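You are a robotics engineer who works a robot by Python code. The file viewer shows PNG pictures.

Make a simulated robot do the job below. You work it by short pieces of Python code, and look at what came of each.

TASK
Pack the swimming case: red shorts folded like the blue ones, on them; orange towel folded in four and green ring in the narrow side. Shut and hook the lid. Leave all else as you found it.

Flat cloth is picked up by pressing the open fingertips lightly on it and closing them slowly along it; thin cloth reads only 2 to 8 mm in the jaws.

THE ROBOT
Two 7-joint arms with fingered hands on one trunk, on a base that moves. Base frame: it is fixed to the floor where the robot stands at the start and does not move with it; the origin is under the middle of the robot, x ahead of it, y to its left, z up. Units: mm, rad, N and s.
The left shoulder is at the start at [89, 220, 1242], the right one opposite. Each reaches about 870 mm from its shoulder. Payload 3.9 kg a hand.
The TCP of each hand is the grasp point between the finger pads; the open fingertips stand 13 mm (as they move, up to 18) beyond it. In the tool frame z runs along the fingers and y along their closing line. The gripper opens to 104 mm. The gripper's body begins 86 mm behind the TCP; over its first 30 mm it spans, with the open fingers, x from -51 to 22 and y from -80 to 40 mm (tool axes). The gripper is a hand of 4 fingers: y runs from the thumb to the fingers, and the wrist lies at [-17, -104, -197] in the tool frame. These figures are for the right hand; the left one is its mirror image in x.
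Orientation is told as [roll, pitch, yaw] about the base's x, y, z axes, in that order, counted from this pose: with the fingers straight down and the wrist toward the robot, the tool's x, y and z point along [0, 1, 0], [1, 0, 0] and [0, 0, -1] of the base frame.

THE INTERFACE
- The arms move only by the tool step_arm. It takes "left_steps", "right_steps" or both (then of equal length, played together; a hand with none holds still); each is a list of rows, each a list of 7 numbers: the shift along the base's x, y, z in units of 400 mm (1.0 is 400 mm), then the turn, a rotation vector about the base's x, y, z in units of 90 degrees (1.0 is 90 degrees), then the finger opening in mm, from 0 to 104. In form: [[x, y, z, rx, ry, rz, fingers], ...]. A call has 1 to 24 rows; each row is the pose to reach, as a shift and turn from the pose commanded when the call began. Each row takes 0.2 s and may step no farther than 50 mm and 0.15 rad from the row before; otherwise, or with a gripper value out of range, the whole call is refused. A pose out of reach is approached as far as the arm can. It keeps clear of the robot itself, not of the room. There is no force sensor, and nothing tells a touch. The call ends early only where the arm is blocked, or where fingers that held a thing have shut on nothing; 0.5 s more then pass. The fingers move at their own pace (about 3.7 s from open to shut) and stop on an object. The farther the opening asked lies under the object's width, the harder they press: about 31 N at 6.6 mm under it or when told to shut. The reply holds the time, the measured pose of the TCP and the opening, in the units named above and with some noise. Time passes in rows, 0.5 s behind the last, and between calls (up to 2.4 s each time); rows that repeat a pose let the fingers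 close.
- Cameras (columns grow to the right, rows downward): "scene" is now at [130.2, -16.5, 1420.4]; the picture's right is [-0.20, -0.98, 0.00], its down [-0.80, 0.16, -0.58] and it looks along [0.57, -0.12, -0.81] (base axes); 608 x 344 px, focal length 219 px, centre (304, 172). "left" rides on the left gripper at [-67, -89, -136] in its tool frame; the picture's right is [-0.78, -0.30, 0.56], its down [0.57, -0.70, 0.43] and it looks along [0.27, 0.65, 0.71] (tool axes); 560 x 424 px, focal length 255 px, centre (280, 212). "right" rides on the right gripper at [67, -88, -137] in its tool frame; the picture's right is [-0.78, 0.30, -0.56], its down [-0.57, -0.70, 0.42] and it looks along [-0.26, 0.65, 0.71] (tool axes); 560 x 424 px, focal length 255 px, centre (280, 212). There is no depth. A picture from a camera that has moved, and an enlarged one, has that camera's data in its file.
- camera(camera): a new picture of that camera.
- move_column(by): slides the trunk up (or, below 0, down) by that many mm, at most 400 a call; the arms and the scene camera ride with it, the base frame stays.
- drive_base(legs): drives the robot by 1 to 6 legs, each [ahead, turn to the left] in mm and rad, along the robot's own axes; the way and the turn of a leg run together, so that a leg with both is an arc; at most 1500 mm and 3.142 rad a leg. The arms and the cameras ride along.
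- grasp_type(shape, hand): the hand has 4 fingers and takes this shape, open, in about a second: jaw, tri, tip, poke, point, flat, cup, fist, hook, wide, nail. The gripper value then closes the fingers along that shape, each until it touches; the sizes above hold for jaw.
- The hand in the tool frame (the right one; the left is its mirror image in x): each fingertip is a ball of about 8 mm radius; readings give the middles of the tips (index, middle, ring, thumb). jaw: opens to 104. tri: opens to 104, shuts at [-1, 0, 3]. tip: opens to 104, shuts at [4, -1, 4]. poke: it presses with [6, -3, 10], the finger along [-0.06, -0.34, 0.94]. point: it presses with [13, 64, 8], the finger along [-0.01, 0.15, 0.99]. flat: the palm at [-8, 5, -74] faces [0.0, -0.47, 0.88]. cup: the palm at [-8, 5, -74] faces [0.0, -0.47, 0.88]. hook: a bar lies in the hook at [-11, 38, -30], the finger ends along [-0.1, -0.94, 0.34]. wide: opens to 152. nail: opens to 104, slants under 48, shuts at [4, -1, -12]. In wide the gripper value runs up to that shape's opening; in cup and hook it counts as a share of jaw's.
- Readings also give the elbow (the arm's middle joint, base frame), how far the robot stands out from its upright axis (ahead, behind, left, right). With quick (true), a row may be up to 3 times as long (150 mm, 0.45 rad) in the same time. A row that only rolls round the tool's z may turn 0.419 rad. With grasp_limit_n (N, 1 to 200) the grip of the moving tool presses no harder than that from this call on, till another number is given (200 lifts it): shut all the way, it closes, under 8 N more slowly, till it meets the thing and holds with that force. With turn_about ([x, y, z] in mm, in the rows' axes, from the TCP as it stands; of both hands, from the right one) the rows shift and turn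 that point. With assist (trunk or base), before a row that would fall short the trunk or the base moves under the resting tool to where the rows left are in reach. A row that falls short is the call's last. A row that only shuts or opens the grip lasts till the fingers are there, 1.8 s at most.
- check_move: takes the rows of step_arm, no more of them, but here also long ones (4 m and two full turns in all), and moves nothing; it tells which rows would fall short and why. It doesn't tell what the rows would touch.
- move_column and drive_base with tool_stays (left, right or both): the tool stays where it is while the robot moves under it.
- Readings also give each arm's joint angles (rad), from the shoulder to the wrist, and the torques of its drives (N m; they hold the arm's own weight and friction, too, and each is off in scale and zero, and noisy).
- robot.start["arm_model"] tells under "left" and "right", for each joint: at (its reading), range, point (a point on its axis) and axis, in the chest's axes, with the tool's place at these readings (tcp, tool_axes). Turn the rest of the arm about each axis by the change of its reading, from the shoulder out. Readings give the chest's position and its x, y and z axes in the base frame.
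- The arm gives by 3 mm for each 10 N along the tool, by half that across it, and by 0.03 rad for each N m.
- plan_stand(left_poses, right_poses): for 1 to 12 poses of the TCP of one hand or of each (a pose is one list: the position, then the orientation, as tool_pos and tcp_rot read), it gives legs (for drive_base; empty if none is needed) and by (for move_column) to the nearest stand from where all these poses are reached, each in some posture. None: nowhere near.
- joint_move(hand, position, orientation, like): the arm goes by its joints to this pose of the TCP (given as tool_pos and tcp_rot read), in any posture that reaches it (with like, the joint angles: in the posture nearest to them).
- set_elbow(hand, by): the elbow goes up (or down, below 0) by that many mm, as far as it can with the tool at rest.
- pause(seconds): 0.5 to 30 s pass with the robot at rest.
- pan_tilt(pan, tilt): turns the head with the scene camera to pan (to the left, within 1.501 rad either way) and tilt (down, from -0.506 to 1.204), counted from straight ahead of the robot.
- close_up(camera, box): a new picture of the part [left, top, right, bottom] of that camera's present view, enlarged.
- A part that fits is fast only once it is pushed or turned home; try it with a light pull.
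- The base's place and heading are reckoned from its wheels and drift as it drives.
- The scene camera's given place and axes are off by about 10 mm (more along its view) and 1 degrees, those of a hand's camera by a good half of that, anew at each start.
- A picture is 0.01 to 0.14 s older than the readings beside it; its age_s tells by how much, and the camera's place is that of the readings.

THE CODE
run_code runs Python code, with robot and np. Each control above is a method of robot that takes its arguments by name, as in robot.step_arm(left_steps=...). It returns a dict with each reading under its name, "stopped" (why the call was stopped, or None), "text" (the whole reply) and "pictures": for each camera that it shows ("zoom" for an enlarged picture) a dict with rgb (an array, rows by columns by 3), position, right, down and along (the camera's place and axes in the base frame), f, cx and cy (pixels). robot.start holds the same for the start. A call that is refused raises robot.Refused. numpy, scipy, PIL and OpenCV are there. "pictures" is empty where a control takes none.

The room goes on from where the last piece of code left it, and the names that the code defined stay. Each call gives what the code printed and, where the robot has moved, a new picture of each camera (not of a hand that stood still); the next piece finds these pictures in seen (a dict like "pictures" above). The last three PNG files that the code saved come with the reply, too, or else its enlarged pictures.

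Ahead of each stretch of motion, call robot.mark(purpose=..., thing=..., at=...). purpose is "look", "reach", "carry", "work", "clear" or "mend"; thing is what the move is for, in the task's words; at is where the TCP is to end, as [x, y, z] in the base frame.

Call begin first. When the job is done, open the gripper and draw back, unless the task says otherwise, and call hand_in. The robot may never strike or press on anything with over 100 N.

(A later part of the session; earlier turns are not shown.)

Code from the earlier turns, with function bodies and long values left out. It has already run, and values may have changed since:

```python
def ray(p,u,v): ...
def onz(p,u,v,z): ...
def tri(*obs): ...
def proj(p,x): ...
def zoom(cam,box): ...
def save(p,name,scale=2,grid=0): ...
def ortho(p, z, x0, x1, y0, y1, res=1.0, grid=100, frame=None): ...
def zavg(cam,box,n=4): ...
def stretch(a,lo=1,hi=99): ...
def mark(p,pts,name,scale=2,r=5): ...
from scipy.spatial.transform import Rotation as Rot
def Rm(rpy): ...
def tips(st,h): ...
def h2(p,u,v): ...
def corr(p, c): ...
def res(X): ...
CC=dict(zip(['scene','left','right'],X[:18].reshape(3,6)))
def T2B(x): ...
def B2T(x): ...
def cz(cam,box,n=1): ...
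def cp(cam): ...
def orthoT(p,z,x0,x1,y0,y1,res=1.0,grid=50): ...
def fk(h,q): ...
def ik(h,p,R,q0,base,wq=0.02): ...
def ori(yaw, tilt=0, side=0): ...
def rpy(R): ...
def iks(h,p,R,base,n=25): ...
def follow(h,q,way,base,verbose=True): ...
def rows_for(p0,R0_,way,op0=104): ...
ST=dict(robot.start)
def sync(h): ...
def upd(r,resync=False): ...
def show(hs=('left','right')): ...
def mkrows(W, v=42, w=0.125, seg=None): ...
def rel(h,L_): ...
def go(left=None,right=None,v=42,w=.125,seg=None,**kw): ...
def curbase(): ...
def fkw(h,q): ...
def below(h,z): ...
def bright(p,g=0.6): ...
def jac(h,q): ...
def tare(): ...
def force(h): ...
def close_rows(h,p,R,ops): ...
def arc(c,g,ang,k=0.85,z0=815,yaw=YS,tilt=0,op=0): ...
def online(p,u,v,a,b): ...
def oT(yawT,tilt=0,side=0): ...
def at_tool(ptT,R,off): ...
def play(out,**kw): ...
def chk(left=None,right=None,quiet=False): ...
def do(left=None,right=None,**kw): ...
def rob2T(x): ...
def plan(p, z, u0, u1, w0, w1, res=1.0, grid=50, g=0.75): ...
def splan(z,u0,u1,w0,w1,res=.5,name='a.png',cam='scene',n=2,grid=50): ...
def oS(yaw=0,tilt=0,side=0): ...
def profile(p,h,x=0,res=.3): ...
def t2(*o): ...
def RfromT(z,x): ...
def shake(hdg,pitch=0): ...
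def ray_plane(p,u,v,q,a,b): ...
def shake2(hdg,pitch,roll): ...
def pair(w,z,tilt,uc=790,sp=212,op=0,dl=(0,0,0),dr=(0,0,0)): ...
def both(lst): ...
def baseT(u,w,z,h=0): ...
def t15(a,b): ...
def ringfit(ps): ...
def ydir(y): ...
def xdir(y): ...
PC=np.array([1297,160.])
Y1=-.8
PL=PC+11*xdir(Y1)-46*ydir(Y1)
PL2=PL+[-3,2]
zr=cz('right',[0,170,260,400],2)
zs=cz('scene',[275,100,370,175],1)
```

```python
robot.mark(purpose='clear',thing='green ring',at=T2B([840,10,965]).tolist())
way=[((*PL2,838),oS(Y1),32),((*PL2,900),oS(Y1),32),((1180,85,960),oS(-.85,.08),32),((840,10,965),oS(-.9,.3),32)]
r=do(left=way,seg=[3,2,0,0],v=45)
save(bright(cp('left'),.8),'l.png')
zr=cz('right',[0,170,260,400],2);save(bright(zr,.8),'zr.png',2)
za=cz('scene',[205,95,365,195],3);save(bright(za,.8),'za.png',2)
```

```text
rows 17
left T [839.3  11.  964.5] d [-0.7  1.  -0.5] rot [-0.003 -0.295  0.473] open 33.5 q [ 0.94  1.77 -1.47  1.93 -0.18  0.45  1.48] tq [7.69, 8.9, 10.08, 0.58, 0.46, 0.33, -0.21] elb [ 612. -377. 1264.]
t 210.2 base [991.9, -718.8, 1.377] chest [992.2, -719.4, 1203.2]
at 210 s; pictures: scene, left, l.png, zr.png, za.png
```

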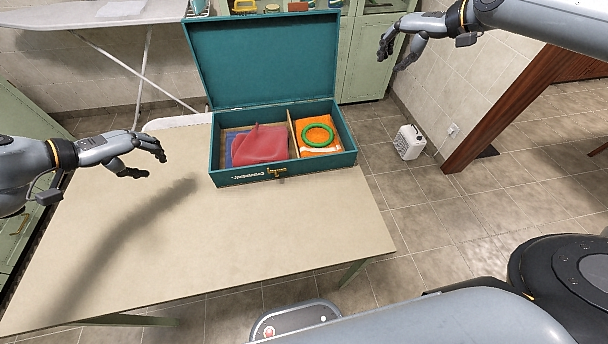

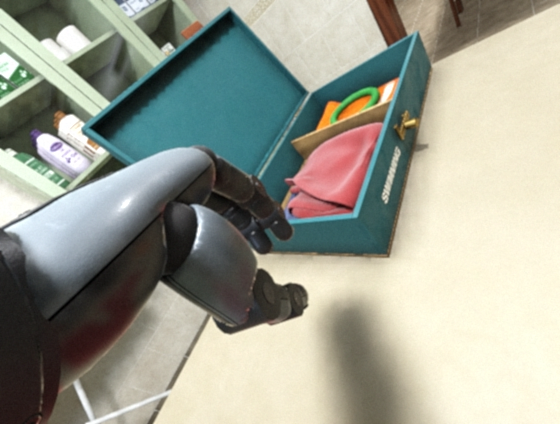

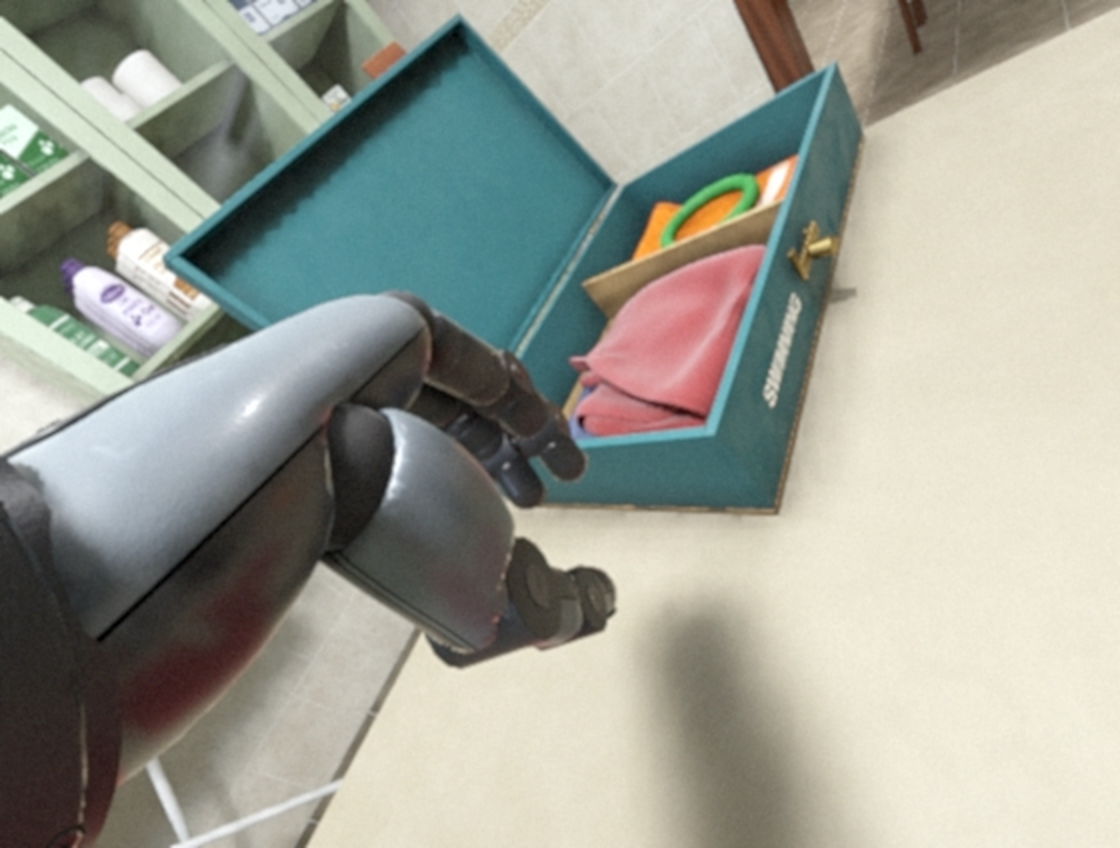

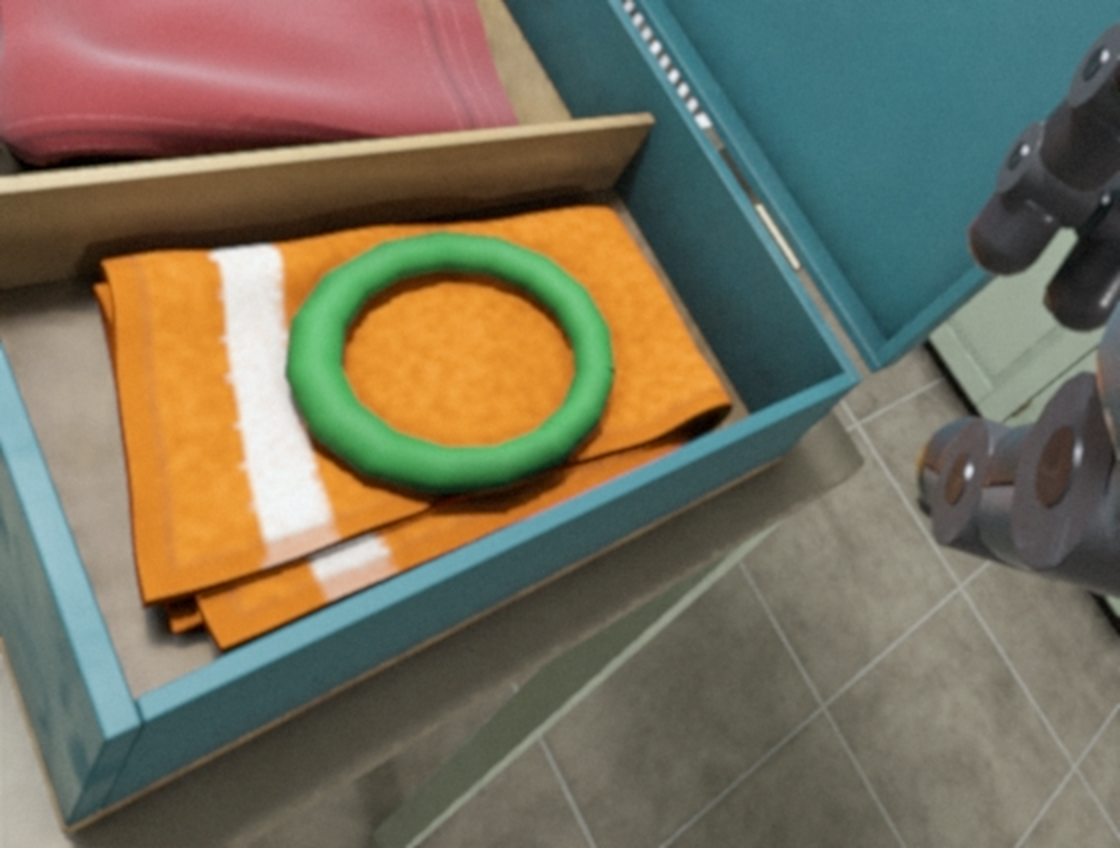

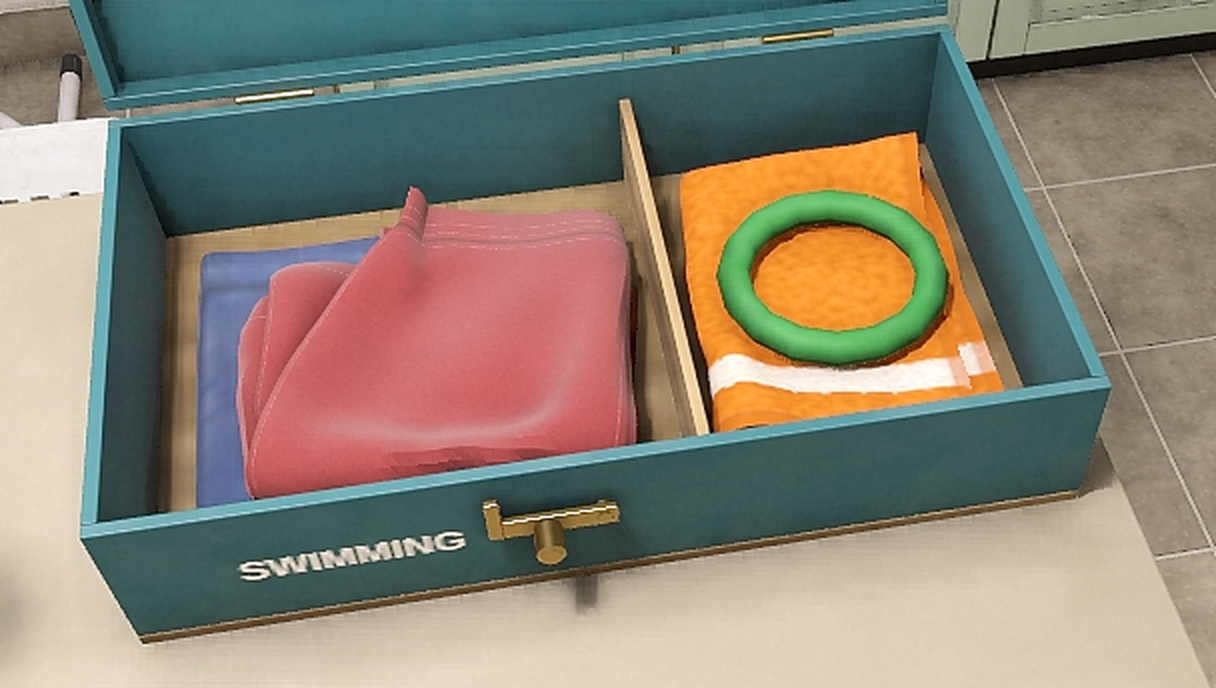

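```python
s1=cz('scene',[175,0,350,60],3);save(bright(s1,.7),'s1.png',2)
l1=cz('left',[70,0,330,170],3);save(bright(l1,.7),'l1.png',2)
l2=cz('left',[280,15,450,270],3);save(bright(l2,.7),'l2.png',2)
```

```text
at 210 s; pictures: s1.png, l1.png, l2.png
```

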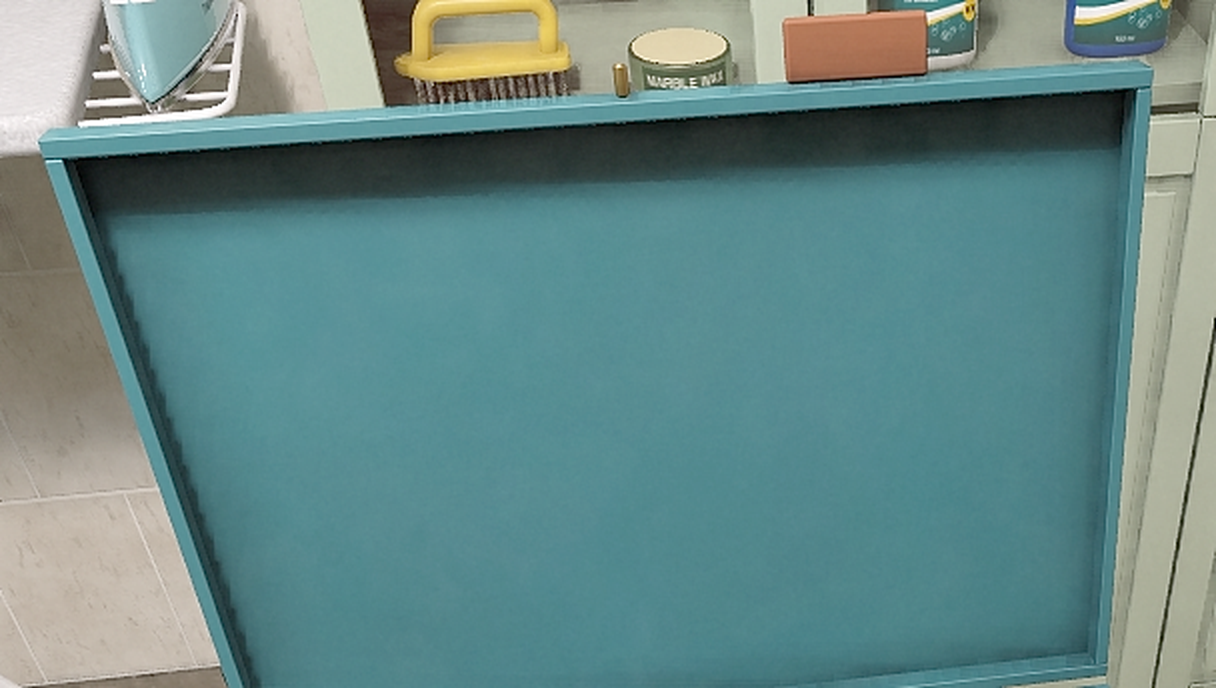

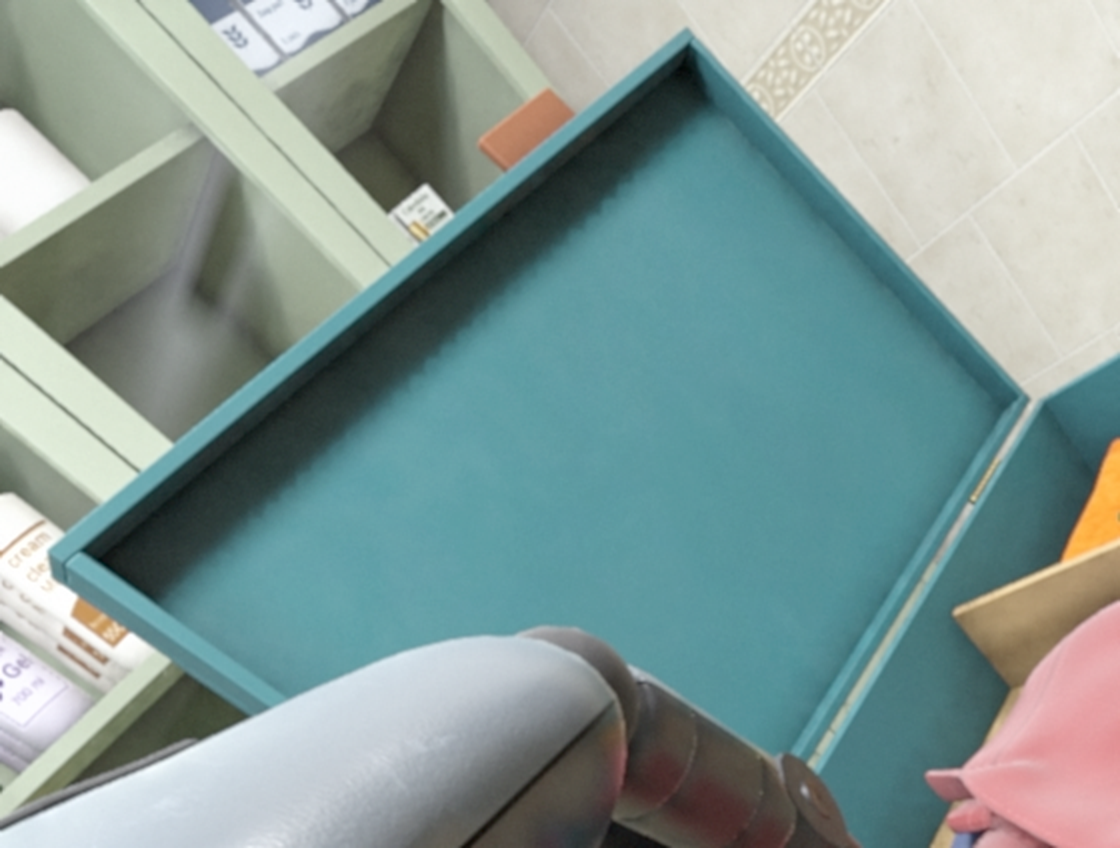

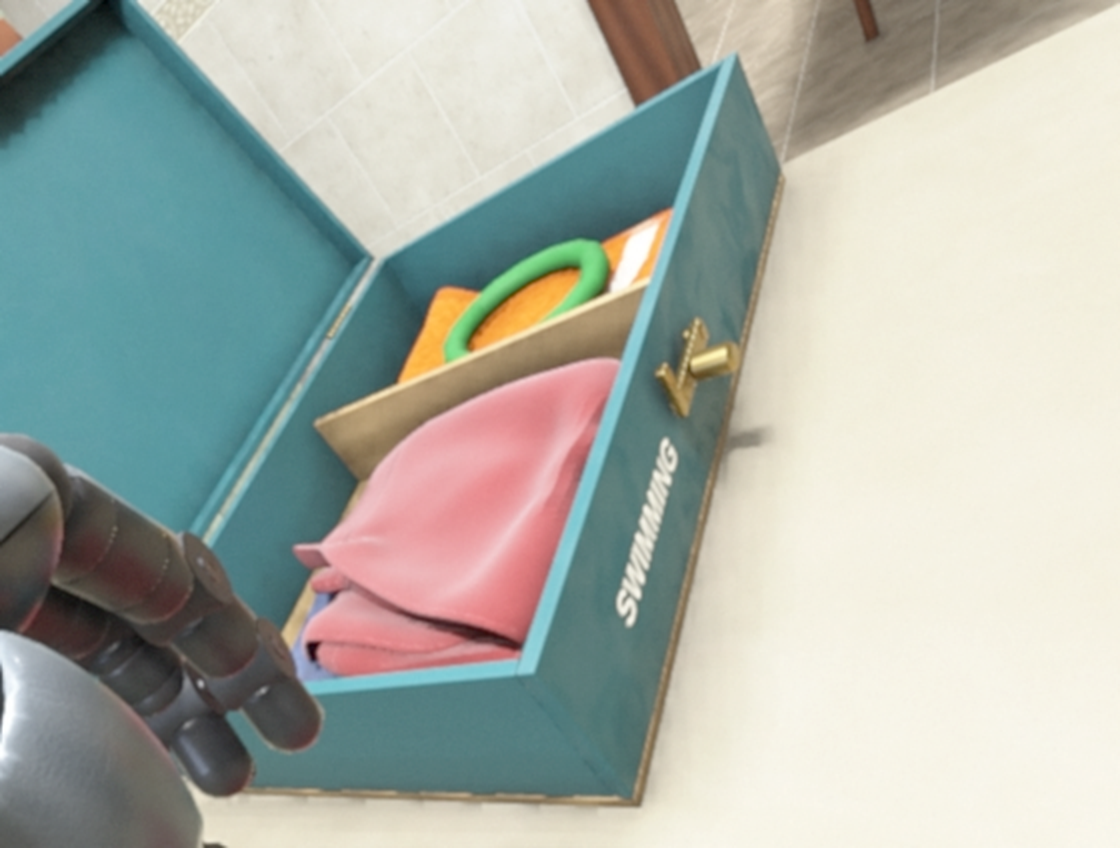

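```python
r1=cz('right',[110,0,360,290],3);save(bright(r1,.7),'r1.png',2)
h1=cz('left',[385,100,430,150],4);save(bright(h1,.7),'h1.png',2)
h2=cz('scene',[260,160,295,186],4);save(bright(h2,.7),'h2.png',2)
```

```text
at 210 s; pictures: r1.png, h1.png, h2.png
```

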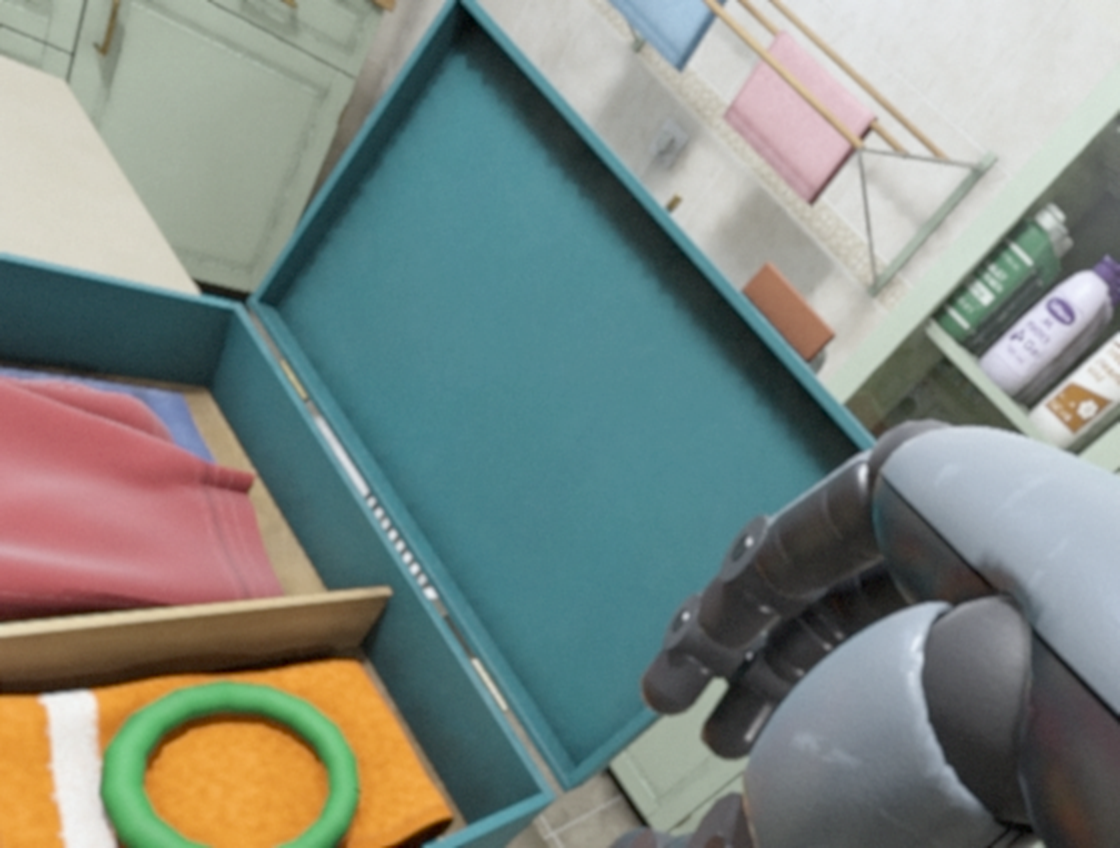

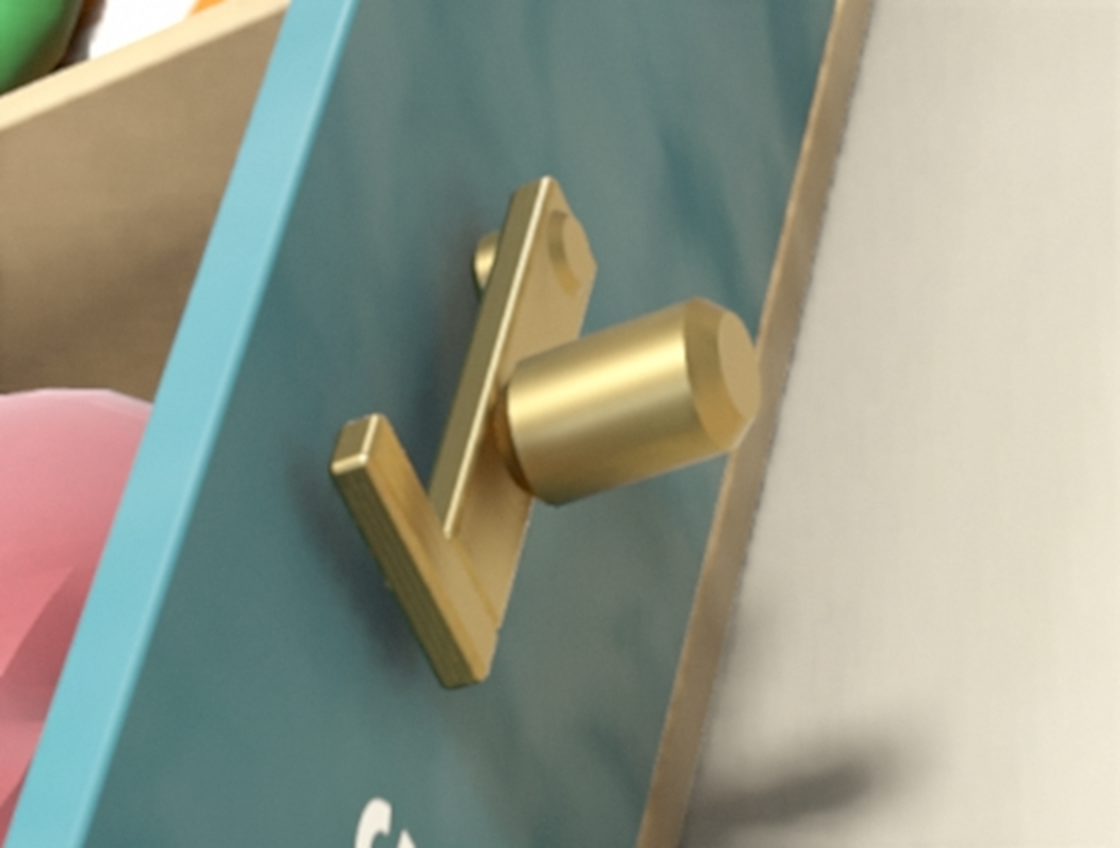

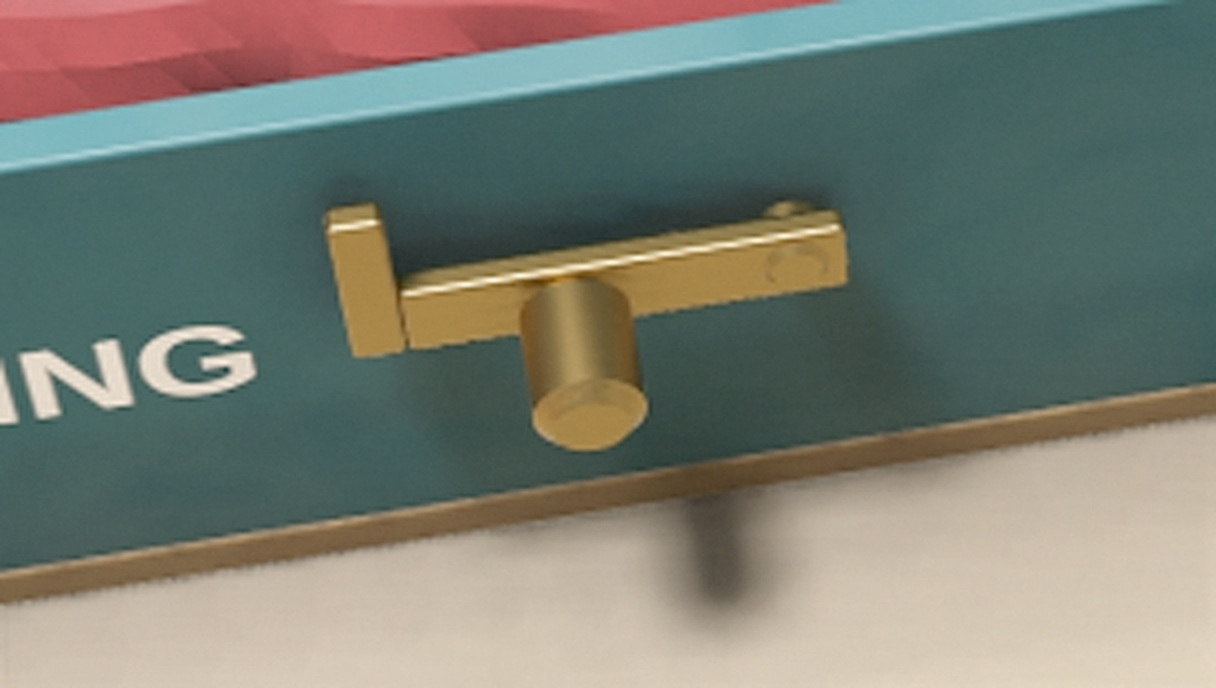

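```python
from scipy.optimize import least_squares
names='u0 u1 w0 w1 zr zb gam wh zh phi gap dep tu0 tu1 tt tl'.split()
x0=np.array([943,1392,25,290,883,799.5,0,293,884,1.83,1,22,1237,1296,8,22.])
def model(x):
    u0,u1,w0,w1,zr,zb,gam,wh,zh,phi,gap,dep,tu0,tu1,tt,tl=x[:16]
    def lid(u,w,z,ph=phi):
        r=wh-w;t=z-zh;return [u,wh-r*np.cos(ph)+t*np.sin(ph),zh+r*np.sin(ph)+t*np.cos(ph)]
    P=dict(FL=[u0,w0,zr],FR=[u1,w0,zr],BL=[u0,w1,zr],BR=[u1,w1,zr],bFL=[u0,w0,zb],bFR=[u1,w0,zb],
      lFL=lid(u0,w0,zr+gap),lFR=lid(u1,w0,zr+gap),lBL=lid(u0,w1,zr+gap),lBR=lid(u1,w1,zr+gap),
      tFL=lid(u0,w0,zr+dep),tFR=lid(u1,w0,zr+dep),
      TL=lid(tu0,w0-tl,zr+tt),TR=lid(tu1,w0-tl,zr+tt),TBL=lid(tu0,w0,zr+tt),TBR=lid(tu1,w0,zr+tt))
    c=np.array([1266,160,0]);Rz=Rot.from_euler('z',gam).as_matrix()
    return {k:Rz@(np.array(v)-c)+c for k,v in P.items()}
OBS=[('s',za,dict(FL=(80,537),FR=(1110,388),BR=(949,27),BL=(108,121),bFL=(143,643),bFR=(1078,497),lBL=(107,109))),
('s',s1,dict(lFL=(39,143),tFL=(49,128),lFR=(1152,68),tFR=(1141,60),TL=(783,20),TR=(925,12),TBL=(787,82),TBR=(927,74),lBR=(1106,677))),
('l',l1,dict(lFR=(688,29),lBR=(1028,397),BR=(1040,400),TL=(480,145),TR=(550,89))),
('l',l2,dict(FL=(531,673),FR=(736,53),bFL=(640,805),bFR=(784,177))),
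('r',r1,dict(BL=(244,303),BR=(553,797),lBL=(249,299),lBR=(568,790),TL=(769,262),TR=(833,338),TBL=(741,291),TBR=(808,361))),
('r',zr,dict(FR=(137,733),bFR=(68,828),BR=(860,378),lBR=(875,370)))]
def pert(p,d):
    R_=Rot.from_rotvec(d[:3]).as_matrix();q=dict(p)
    for k in('right','down','along'):q[k]=R_@np.array(p[k])
    q['position']=np.array(p['position'])+d[3:];return q
SIG=dict(s=(.008,4),l=(.008,3),r=(.005,2))
def res(x,OBS,cams,det=False):
    M=model(x);o=[]
    for c,p_,ob in OBS:
        i=16+6*cams.index(c);q=pert(p_,x[i:i+6])
        for k,(a,b) in ob.items():
            X=T2B(M[k]);e=(np.array(proj(q,X))-[a/2,b/2])/q['f']*np.linalg.norm(X-q['position'])
            o+=list(e/.7)
            if det and np.abs(e).max()>1.2:print(c,k,e.round(1))
    for j,c in enumerate(cams):
        i=16+6*j;o+=list(x[i:i+3]/SIG[c][0])+list(x[i+3:i+6]/SIG[c][1])
    o+=[(x[5]-799.5)/1.5,(x[10]-.5)/1,(x[8]-x[4]-.5)/2]
    return np.array(o)
cams=['s','l','r']
S=least_squares(res,np.r_[x0,np.zeros(18)],args=(OBS,cams),loss='soft_l1',x_scale='jac');res(S.x,OBS,cams,True)
sd=np.sqrt(np.diag(np.linalg.inv(S.jac.T@S.jac)))
print({n:(round(a,3),round(b,3)) for n,a,b in zip(names,S.x.tolist(),sd.tolist())});print(S.x[16:].reshape(3,6).round(3))
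print({k:v.round(1).tolist() for k,v in model(S.x).items()})
```

```text
s lFL [-0.1 -3.2]
s TBL [-0.2  1.4]
s lBR [ 0.5 -2.2]
l lFR [-1.4 -0.5]
l lBR [1.6 0.3]
l bFR [0.  1.4]
r BL [-3.3 -0.1]
r BR [2.1 0. ]
r TR [ 2.1 -1.6]
r TBR [-0.7  2. ]
r FR [-8.2  0.1]
{'u0': (941.71, 2.334), 'u1': (1389.348, 2.009), 'w0': (30.848, 2.339), 'w1': (298.415, 3.174), 'zr': (881.696, 1.343), 'zb': (799.528, 1.336), 'gam': (-0.001, 0.004), 'wh': (302.735, 3.25), 'zh': (882.196, 1.483), 'phi': (1.748, 0.005), 'gap': (0.5, 0.971), 'dep': (18.553, 2.23), 'tu0': (1234.805, 1.944), 'tu1': (1294.26, 1.972), 'tt': (12.499, 1.561), 'tl': (21.054, 0.409)}
[[ 0.004  0.002  0.004  1.821  1.133 -3.617]
 [ 0.017  0.006  0.008 -0.344  0.152 -0.303]
 [ 0.014  0.001 -0.004 -0.265 -0.345  0.815]]
{'FL': [941.5, 31.3, 881.7], 'FR': [1389.2, 30.7, 881.7], 'BL': [941.9, 298.9, 881.7], 'BR': [1389.5, 298.2, 881.7], 'bFL': [941.5, 31.3, 799.5], 'bFR': [1389.2, 30.7, 799.5], 'lFL': [942.0, 351.2, 1149.8], 'lFR': [1389.6, 350.5, 1149.8], 'lBL': [941.9, 304.0, 886.4], 'lBR': [1389.6, 303.3, 886.4], 'tFL': [942.0, 368.9, 1146.6], 'tFR': [1389.6, 368.3, 1146.6], 'TL': [1235.1, 366.3, 1168.4], 'TR': [1294.6, 366.2, 1168.4], 'TBL': [1235.1, 362.6, 1147.7], 'TBR': [1294.5, 362.5, 1147.7]}
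at 210 s; pictures: none, as the robot has not moved
```

```python
OBS[5][2]['FR']=(106,748)
OBS[1][2].pop('lBR');OBS[1][2]['lFL']=(38,140)
S=least_squares(res,S.x,args=(OBS,cams),loss='soft_l1',x_scale='jac');res(S.x,OBS,cams,True)
sd=np.sqrt(np.diag(np.linalg.inv(S.jac.T@S.jac)))
print({n:(round(a,3),round(b,3)) for n,a,b in zip(names,S.x.tolist(),sd.tolist())});print(S.x[16:].reshape(3,6).round(3))
print(CC)
HW,HZ=S.x[7],S.x[8];RF=S.x[7]-S.x[2];TT=S.x[14]+S.x[4]-S.x[8]
def lidpt(ph,r,t,u=1262): 
    ph=np.radians(ph);return np.array([u,HW-r*np.cos(ph)+t*np.sin(ph),HZ+r*np.sin(ph)+t*np.cos(ph)])
def tilt_of(ph): return np.interp(ph,[0,20,93],[1.22,1.1,.06])
arc=[(lidpt(ph,RF+18,TT+3),oS(0,tilt_of(ph)),0) for ph in (93,80,65,50,35,20,10,0)]
for a in arc:print(a[0].round())
pre=[((1330,230,1215),oS(.25,.2),60),(lidpt(93,RF+18,TT+3)+[0,0,35],oS(0,.1),60)]
chk(right=pre+arc[:3])
```

```text
s lFL [ 0.1 -1.3]
l lFR [-1.5 -0.8]
l TR [-0.5  1.3]
l bFR [-0.1  1.4]
r BL [-3.7 -0.4]
r BR [1.5 0.5]
r lBR [-1.3  0.5]
r TR [ 2.  -1.7]
r TBR [-0.7  1.9]
r FR [ 0.3 -3.5]
{'u0': (943.022, 2.344), 'u1': (1389.293, 2.092), 'w0': (26.47, 2.029), 'w1': (292.908, 2.845), 'zr': (880.887, 1.495), 'zb': (799.484, 1.389), 'gam': (-0.005, 0.004), 'wh': (297.5, 2.901), 'zh': (881.083, 1.644), 'phi': (1.75, 0.005), 'gap': (0.538, 0.973), 'dep': (18.362, 2.517), 'tu0': (1235.964, 1.981), 'tu1': (1295.13, 2.036), 'tt': (13.764, 1.68), 'tl': (20.765, 0.402)}
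[[ 0.002  0.003  0.001  1.512 -0.088 -4.484]
 [ 0.014  0.005  0.003  0.193 -0.828 -2.318]
 [ 0.002  0.004 -0.006 -0.45   0.383  2.62 ]]
{'scene': array([-0.441, -0.39 , -0.364, -0.001,  0.017, -0.   ]), 'left': array([-3.427, -1.961, -2.959, -0.002, -0.004, -0.009]), 'right': array([ 3.322, -0.695,  1.928, -0.002,  0.   ,  0.004])}
[1262.  329. 1169.]
[1262.  264. 1169.]
[1262.  190. 1150.]
[1262.  124. 1113.]
[1262.   70. 1060.]
[1262.   32.  996.]
[1262.   16.  948.]
[1262.    8.  898.]
14 rows; ['every row is in reach']
at 210 s; pictures: scene
```

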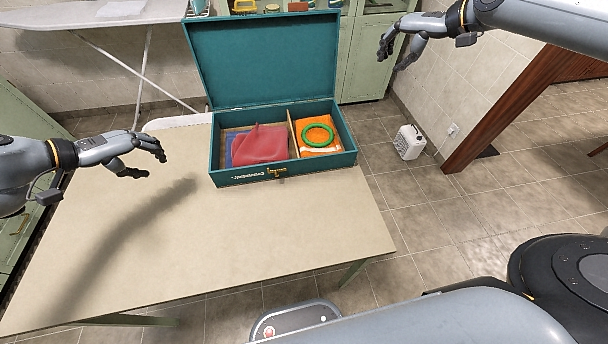

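```python
U=1256
def thumbpose(ph,tl,rt=None,d=21.5):
    R_=oS(0,tl);y=B2T(R_[:,1]);zz=B2T(R_[:,2])
    return lidpt(ph,RF+12.5 if rt is None else rt,TT-8,U)+y*d/2-zz*3,R_
def tilt_of(ph): return np.interp(ph,[0,15,40,86],[1.25,1.15,.8,0.02])
arc=[(*thumbpose(ph,tilt_of(ph)),0) for ph in (86,75,60,45,30,15,0)]
for a in arc:print(a[0].round())
pre=[((1350,250,1195),oS(.25,.3),44),((U,346,1192),oS(0,.27),44)]
chk(right=pre+[((U,350,1152),oS(0,.25),44)]+arc)
q=ST['right_joint angles']
try: print(follow('right',q,[(a[0],a[1]) for a in pre+arc],curbase()))
except Exception as e: print('follow',e)
```

```text
[1256.  294. 1168.]
[1256.  239. 1162.]
[1256.  169. 1137.]
[1256.  107. 1095.]
[1256.   59. 1038.]
[1256.   27.  971.]
[1256.   15.  898.]
26 rows; ['every row is in reach']
right [1272.  516. 1195.] err 128 [ 1.68  0.42 -1.62  0.36  1.57 -0.36  0.33] elbow [1325. -125. 1254.]
follow unsupported operand type(s) for -: 'tuple' and 'tuple'
at 210 s; pictures: scene
```

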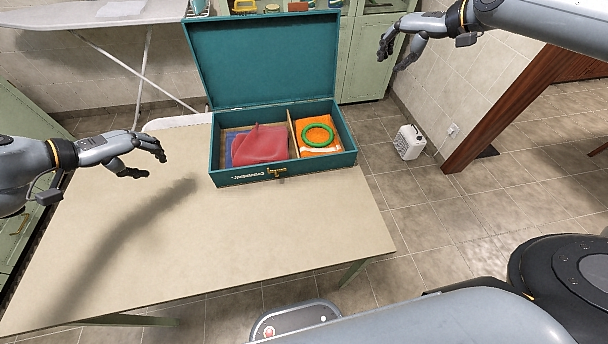

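```python
try: print(follow('right',q,[(T2B(a[0]),a[1]) for a in pre+arc],curbase()))
except Exception as e: print('follow',e)
robot.mark(purpose='reach',thing='lid',at=T2B([U,350,1152]).tolist())
r=do(right=pre,v=40)
pr=cp('right');save(bright(pr,.8),'r.png')
t1=cz('right',[170,170,370,380],3);save(bright(t1,.7),'t1.png',2)
t2_=cz('left',[150,0,250,70],3);save(bright(t2_,.7),'t2.png',2)
```

```text
right [1350.  250. 1195.] err 0 [ 1.42  1.21 -1.1   1.53  1.28 -0.88  0.53] elbow [1539. -214. 1266.]
right [1256.  346. 1192.] err 0 [ 1.64  0.62 -1.26  0.84  1.11 -0.96  0.71] elbow [1383. -131. 1271.]
right [1256.  294. 1168.] err 0 [ 1.65  0.66 -1.22  0.92  1.26 -1.2   0.66] elbow [1394. -134. 1277.]
right [1256.  239. 1162.] err 0 [ 1.48  0.99 -1.2   1.57  0.99 -1.15  1.03] elbow [1489. -171. 1260.]
right [1256.  169. 1137.] err 0 [ 1.26  1.22 -1.19  2.04  0.52 -1.12  1.41] elbow [1551. -222. 1233.]
right [1256.  107. 1095.] err 0 [ 1.    1.31 -1.25  2.27 -0.09 -1.17  1.72] elbow [1580. -260. 1196.]
right [1256.   59. 1038.] err 0 [ 0.79  1.27 -1.38  2.26 -0.67 -1.29  1.96] elbow [1585. -280. 1151.]
right [1256.   27.  971.] err 0 [ 0.65  1.12 -1.52  2.03 -1.1  -1.45  2.17] elbow [1571. -286. 1100.]
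right [1256.   15.  898.] err 0 [ 0.58  0.96 -1.59  1.74 -1.28 -1.55  2.32] elbow [1544. -285. 1054.]
(array([ 0.583,  0.956, -1.589,  1.742, -1.284, -1.553,  2.325]), [np.float64(0.015630546091683056), np.float64(0.022457163847278243), np.float64(0.0026174201901231135), np.float64(0.027139335263285574), np.float64(0.012065968883338957), np.float64(0.009745981237797189), np.float64(0.0086257188391122), np.float64(0.006728533216901212), np.float64(0.0049451432482092985)])
rows 9
right T [1255.4  346.3 1191.2] d [-0.6  0.3 -0.8] rot [ 0.002 -0.269  1.365] open 41.8 q [ 1.63  0.63 -1.25  0.85  1.09 -0.96  0.72] tq [22.85, 5.45, 6.14, -0.38, -0.99, 0.8, 0.03] elb [1384. -131. 1270.]
t 213.3 base [991.9, -718.8, 1.377] chest [992.1, -720.0, 1204.3]
at 213 s; pictures: scene, right, r.png, t1.png, t2.png
```

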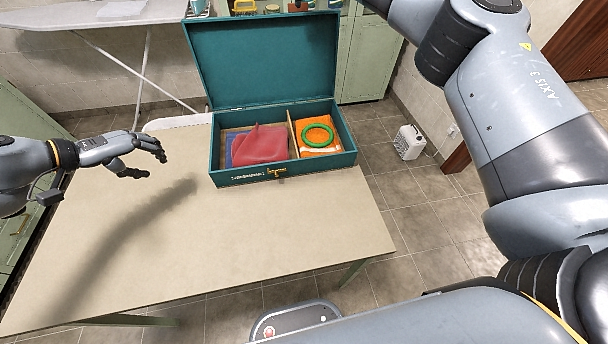

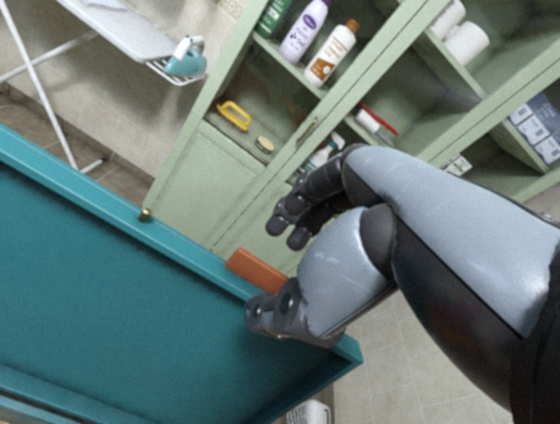

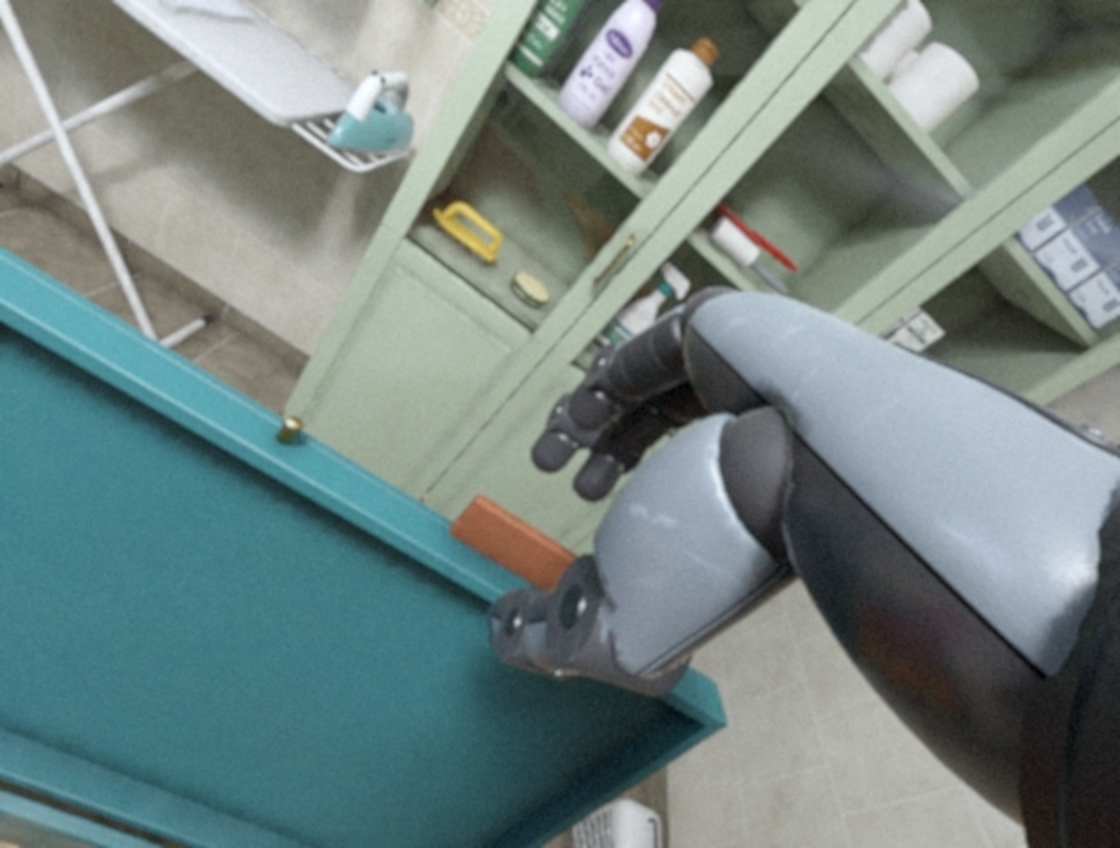

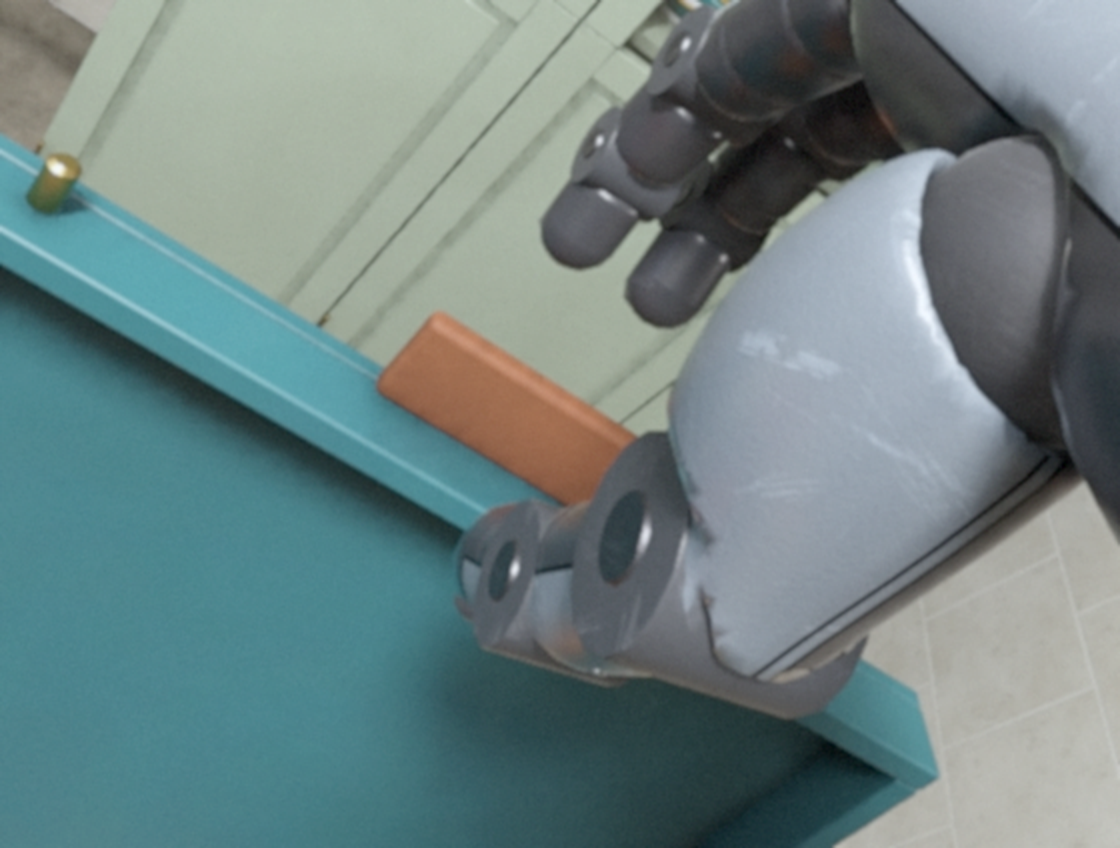

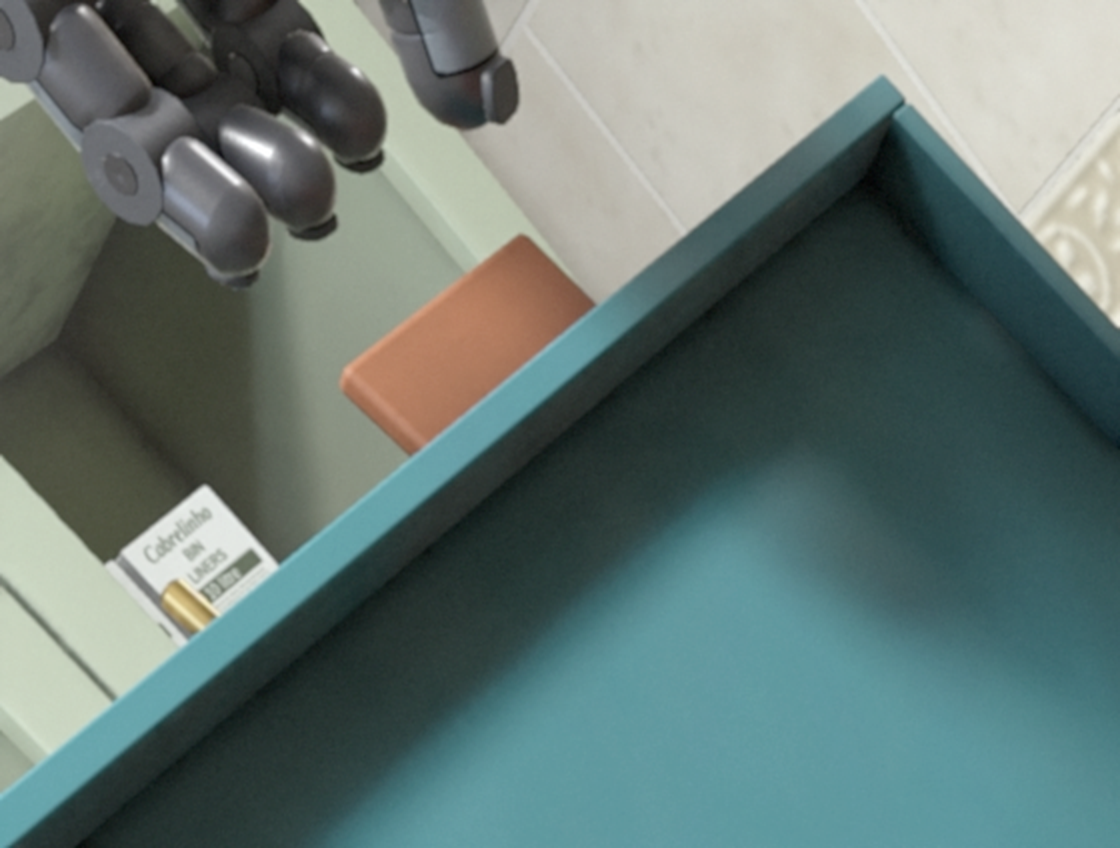

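```python
tp=[B2T(np.array(t)) for t in tips(ST,'right')];print(np.round(tp,1))
_model=model if 'EXTRA' not in globals() else _model
EXTRA=dict(f0=tp[0],f1=tp[1],f2=tp[2],f3=tp[3])
def model(x):
    M=_model(x);M.update(EXTRA);return M
OBS2=OBS+[('r2',t1,dict(TL=(435,318),TBL=(379,389),lFR=(938,775),tFR=(917,692),f0=(578,232),f1=(664,290))),
 ('l',t2_,dict(lFR=(884,76),TL=(347,381),TR=(524,236),f0=(222,243),f1=(293,190),f2=(346,122),f3=(455,88)))]
SIG['r2']=(.005,1.5);SIG['r']=(.008,3);cams2=cams+['r2']
S2=least_squares(res,np.r_[S.x,np.zeros(6)],args=(OBS2,cams2),loss='soft_l1',x_scale='jac');res(S2.x,OBS2,cams2,True)
sd=np.sqrt(np.diag(np.linalg.inv(S2.jac.T@S2.jac)))
print({n:(round(a,3),round(b,3)) for n,a,b in zip(names,S2.x.tolist(),sd.tolist())});print(S2.x[16:].reshape(-1,6).round(3))
print({k:v.round(1).tolist() for k,v in model(S2.x).items()})
```

```text
[[1246.4  375.6 1195.4]
 [1266.7  375.2 1195.5]
 [1287.7  374.5 1197.9]
 [1255.2  316.6 1180.3]]
s tFR [-1.4 -0.5]
l lFR [-0.8 -2. ]
l bFR [-0.1  1.3]
r BL [-3.8 -0.6]
r BR [1.5 0.5]
r lBR [-1.3  0.6]
r TR [ 2.  -1.7]
r TBR [-0.7  2. ]
r FR [ 0.5 -3.5]
l TR [-0.1  1.3]
l f2 [0.6 1.9]
l f3 [-0.5 -1.5]
{'u0': (942.364, 1.184), 'u1': (1389.704, 1.054), 'w0': (28.597, 1.399), 'w1': (295.744, 1.336), 'zr': (880.84, 1.03), 'zb': (799.348, 1.159), 'gam': (-0.003, 0.003), 'wh': (300.347, 1.405), 'zh': (880.838, 1.179), 'phi': (1.746, 0.004), 'gap': (0.561, 0.977), 'dep': (20.898, 1.315), 'tu0': (1235.903, 0.852), 'tu1': (1295.309, 0.968), 'tt': (14.177, 1.276), 'tl': (20.94, 0.35)}
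[[ 0.002  0.003  0.002  2.157  0.705 -3.52 ]
 [ 0.013  0.006  0.005 -0.241  0.073 -1.084]
 [ 0.003  0.003 -0.005  0.393  2.017  3.13 ]
 [ 0.001  0.001 -0.005  0.803  0.069  1.401]]
{'FL': [941.9, 29.6, 880.8], 'FR': [1389.3, 28.2, 880.8], 'BL': [942.8, 296.8, 880.8], 'BR': [1390.1, 295.3, 880.8], 'bFL': [941.9, 29.6, 799.3], 'bFR': [1389.3, 28.2, 799.3], 'lFL': [943.0, 349.4, 1148.3], 'lFR': [1390.3, 348.0, 1148.3], 'lBL': [942.8, 302.8, 885.3], 'lBR': [1390.2, 301.3, 885.3], 'tFL': [943.0, 369.5, 1144.8], 'tFR': [1390.4, 368.0, 1144.8], 'TL': [1236.6, 365.6, 1166.5], 'TR': [1296.0, 365.4, 1166.5], 'TBL': [1236.6, 361.9, 1145.9], 'TBR': [1296.0, 361.7, 1145.9], 'f0': [1246.4, 375.6, 1195.4], 'f1': [1266.7, 375.2, 1195.5], 'f2': [1287.7, 374.5, 1197.9], 'f3': [1255.2, 316.6, 1180.3]}
at 213 s; pictures: none, as the robot has not moved
```

```python
X=S2.x;HW,HZ=X[7],X[8];RF=X[7]-X[2];TT=X[14]+X[4]-X[8];print(HW,HZ,RF,TT)
r=do(right=[((U,356,1178),oS(0,.27),44),((U,356,1153),oS(0,.26),44)],seg=[1,2]);tare()
t1=cz('right',[170,170,370,380],1);save(bright(t1,.7),'t1.png',2)
t2_=cz('left',[150,0,250,70],1);save(bright(t2_,.7),'t2.png',2)
```

```text
300.34717310626615 880.8376111544818 271.7506048538874 14.179938623836051
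rows 3
right T [1256.2  356.9 1152.9] d [ 0.2  0.9 -0.1] rot [ 0.002 -0.265  1.367] open 41.8 q [ 1.58  0.59 -1.25  0.8   1.07 -0.9   0.72] tq [23.26, 6.23, 5.92, 0.12, -0.92, 0.75, 0.0] elb [1377. -128. 1252.]
t 214.9 base [991.9, -718.8, 1.377] chest [991.6, -719.7, 1204.3]
at 215 s; pictures: scene, right, t1.png, t2.png
```

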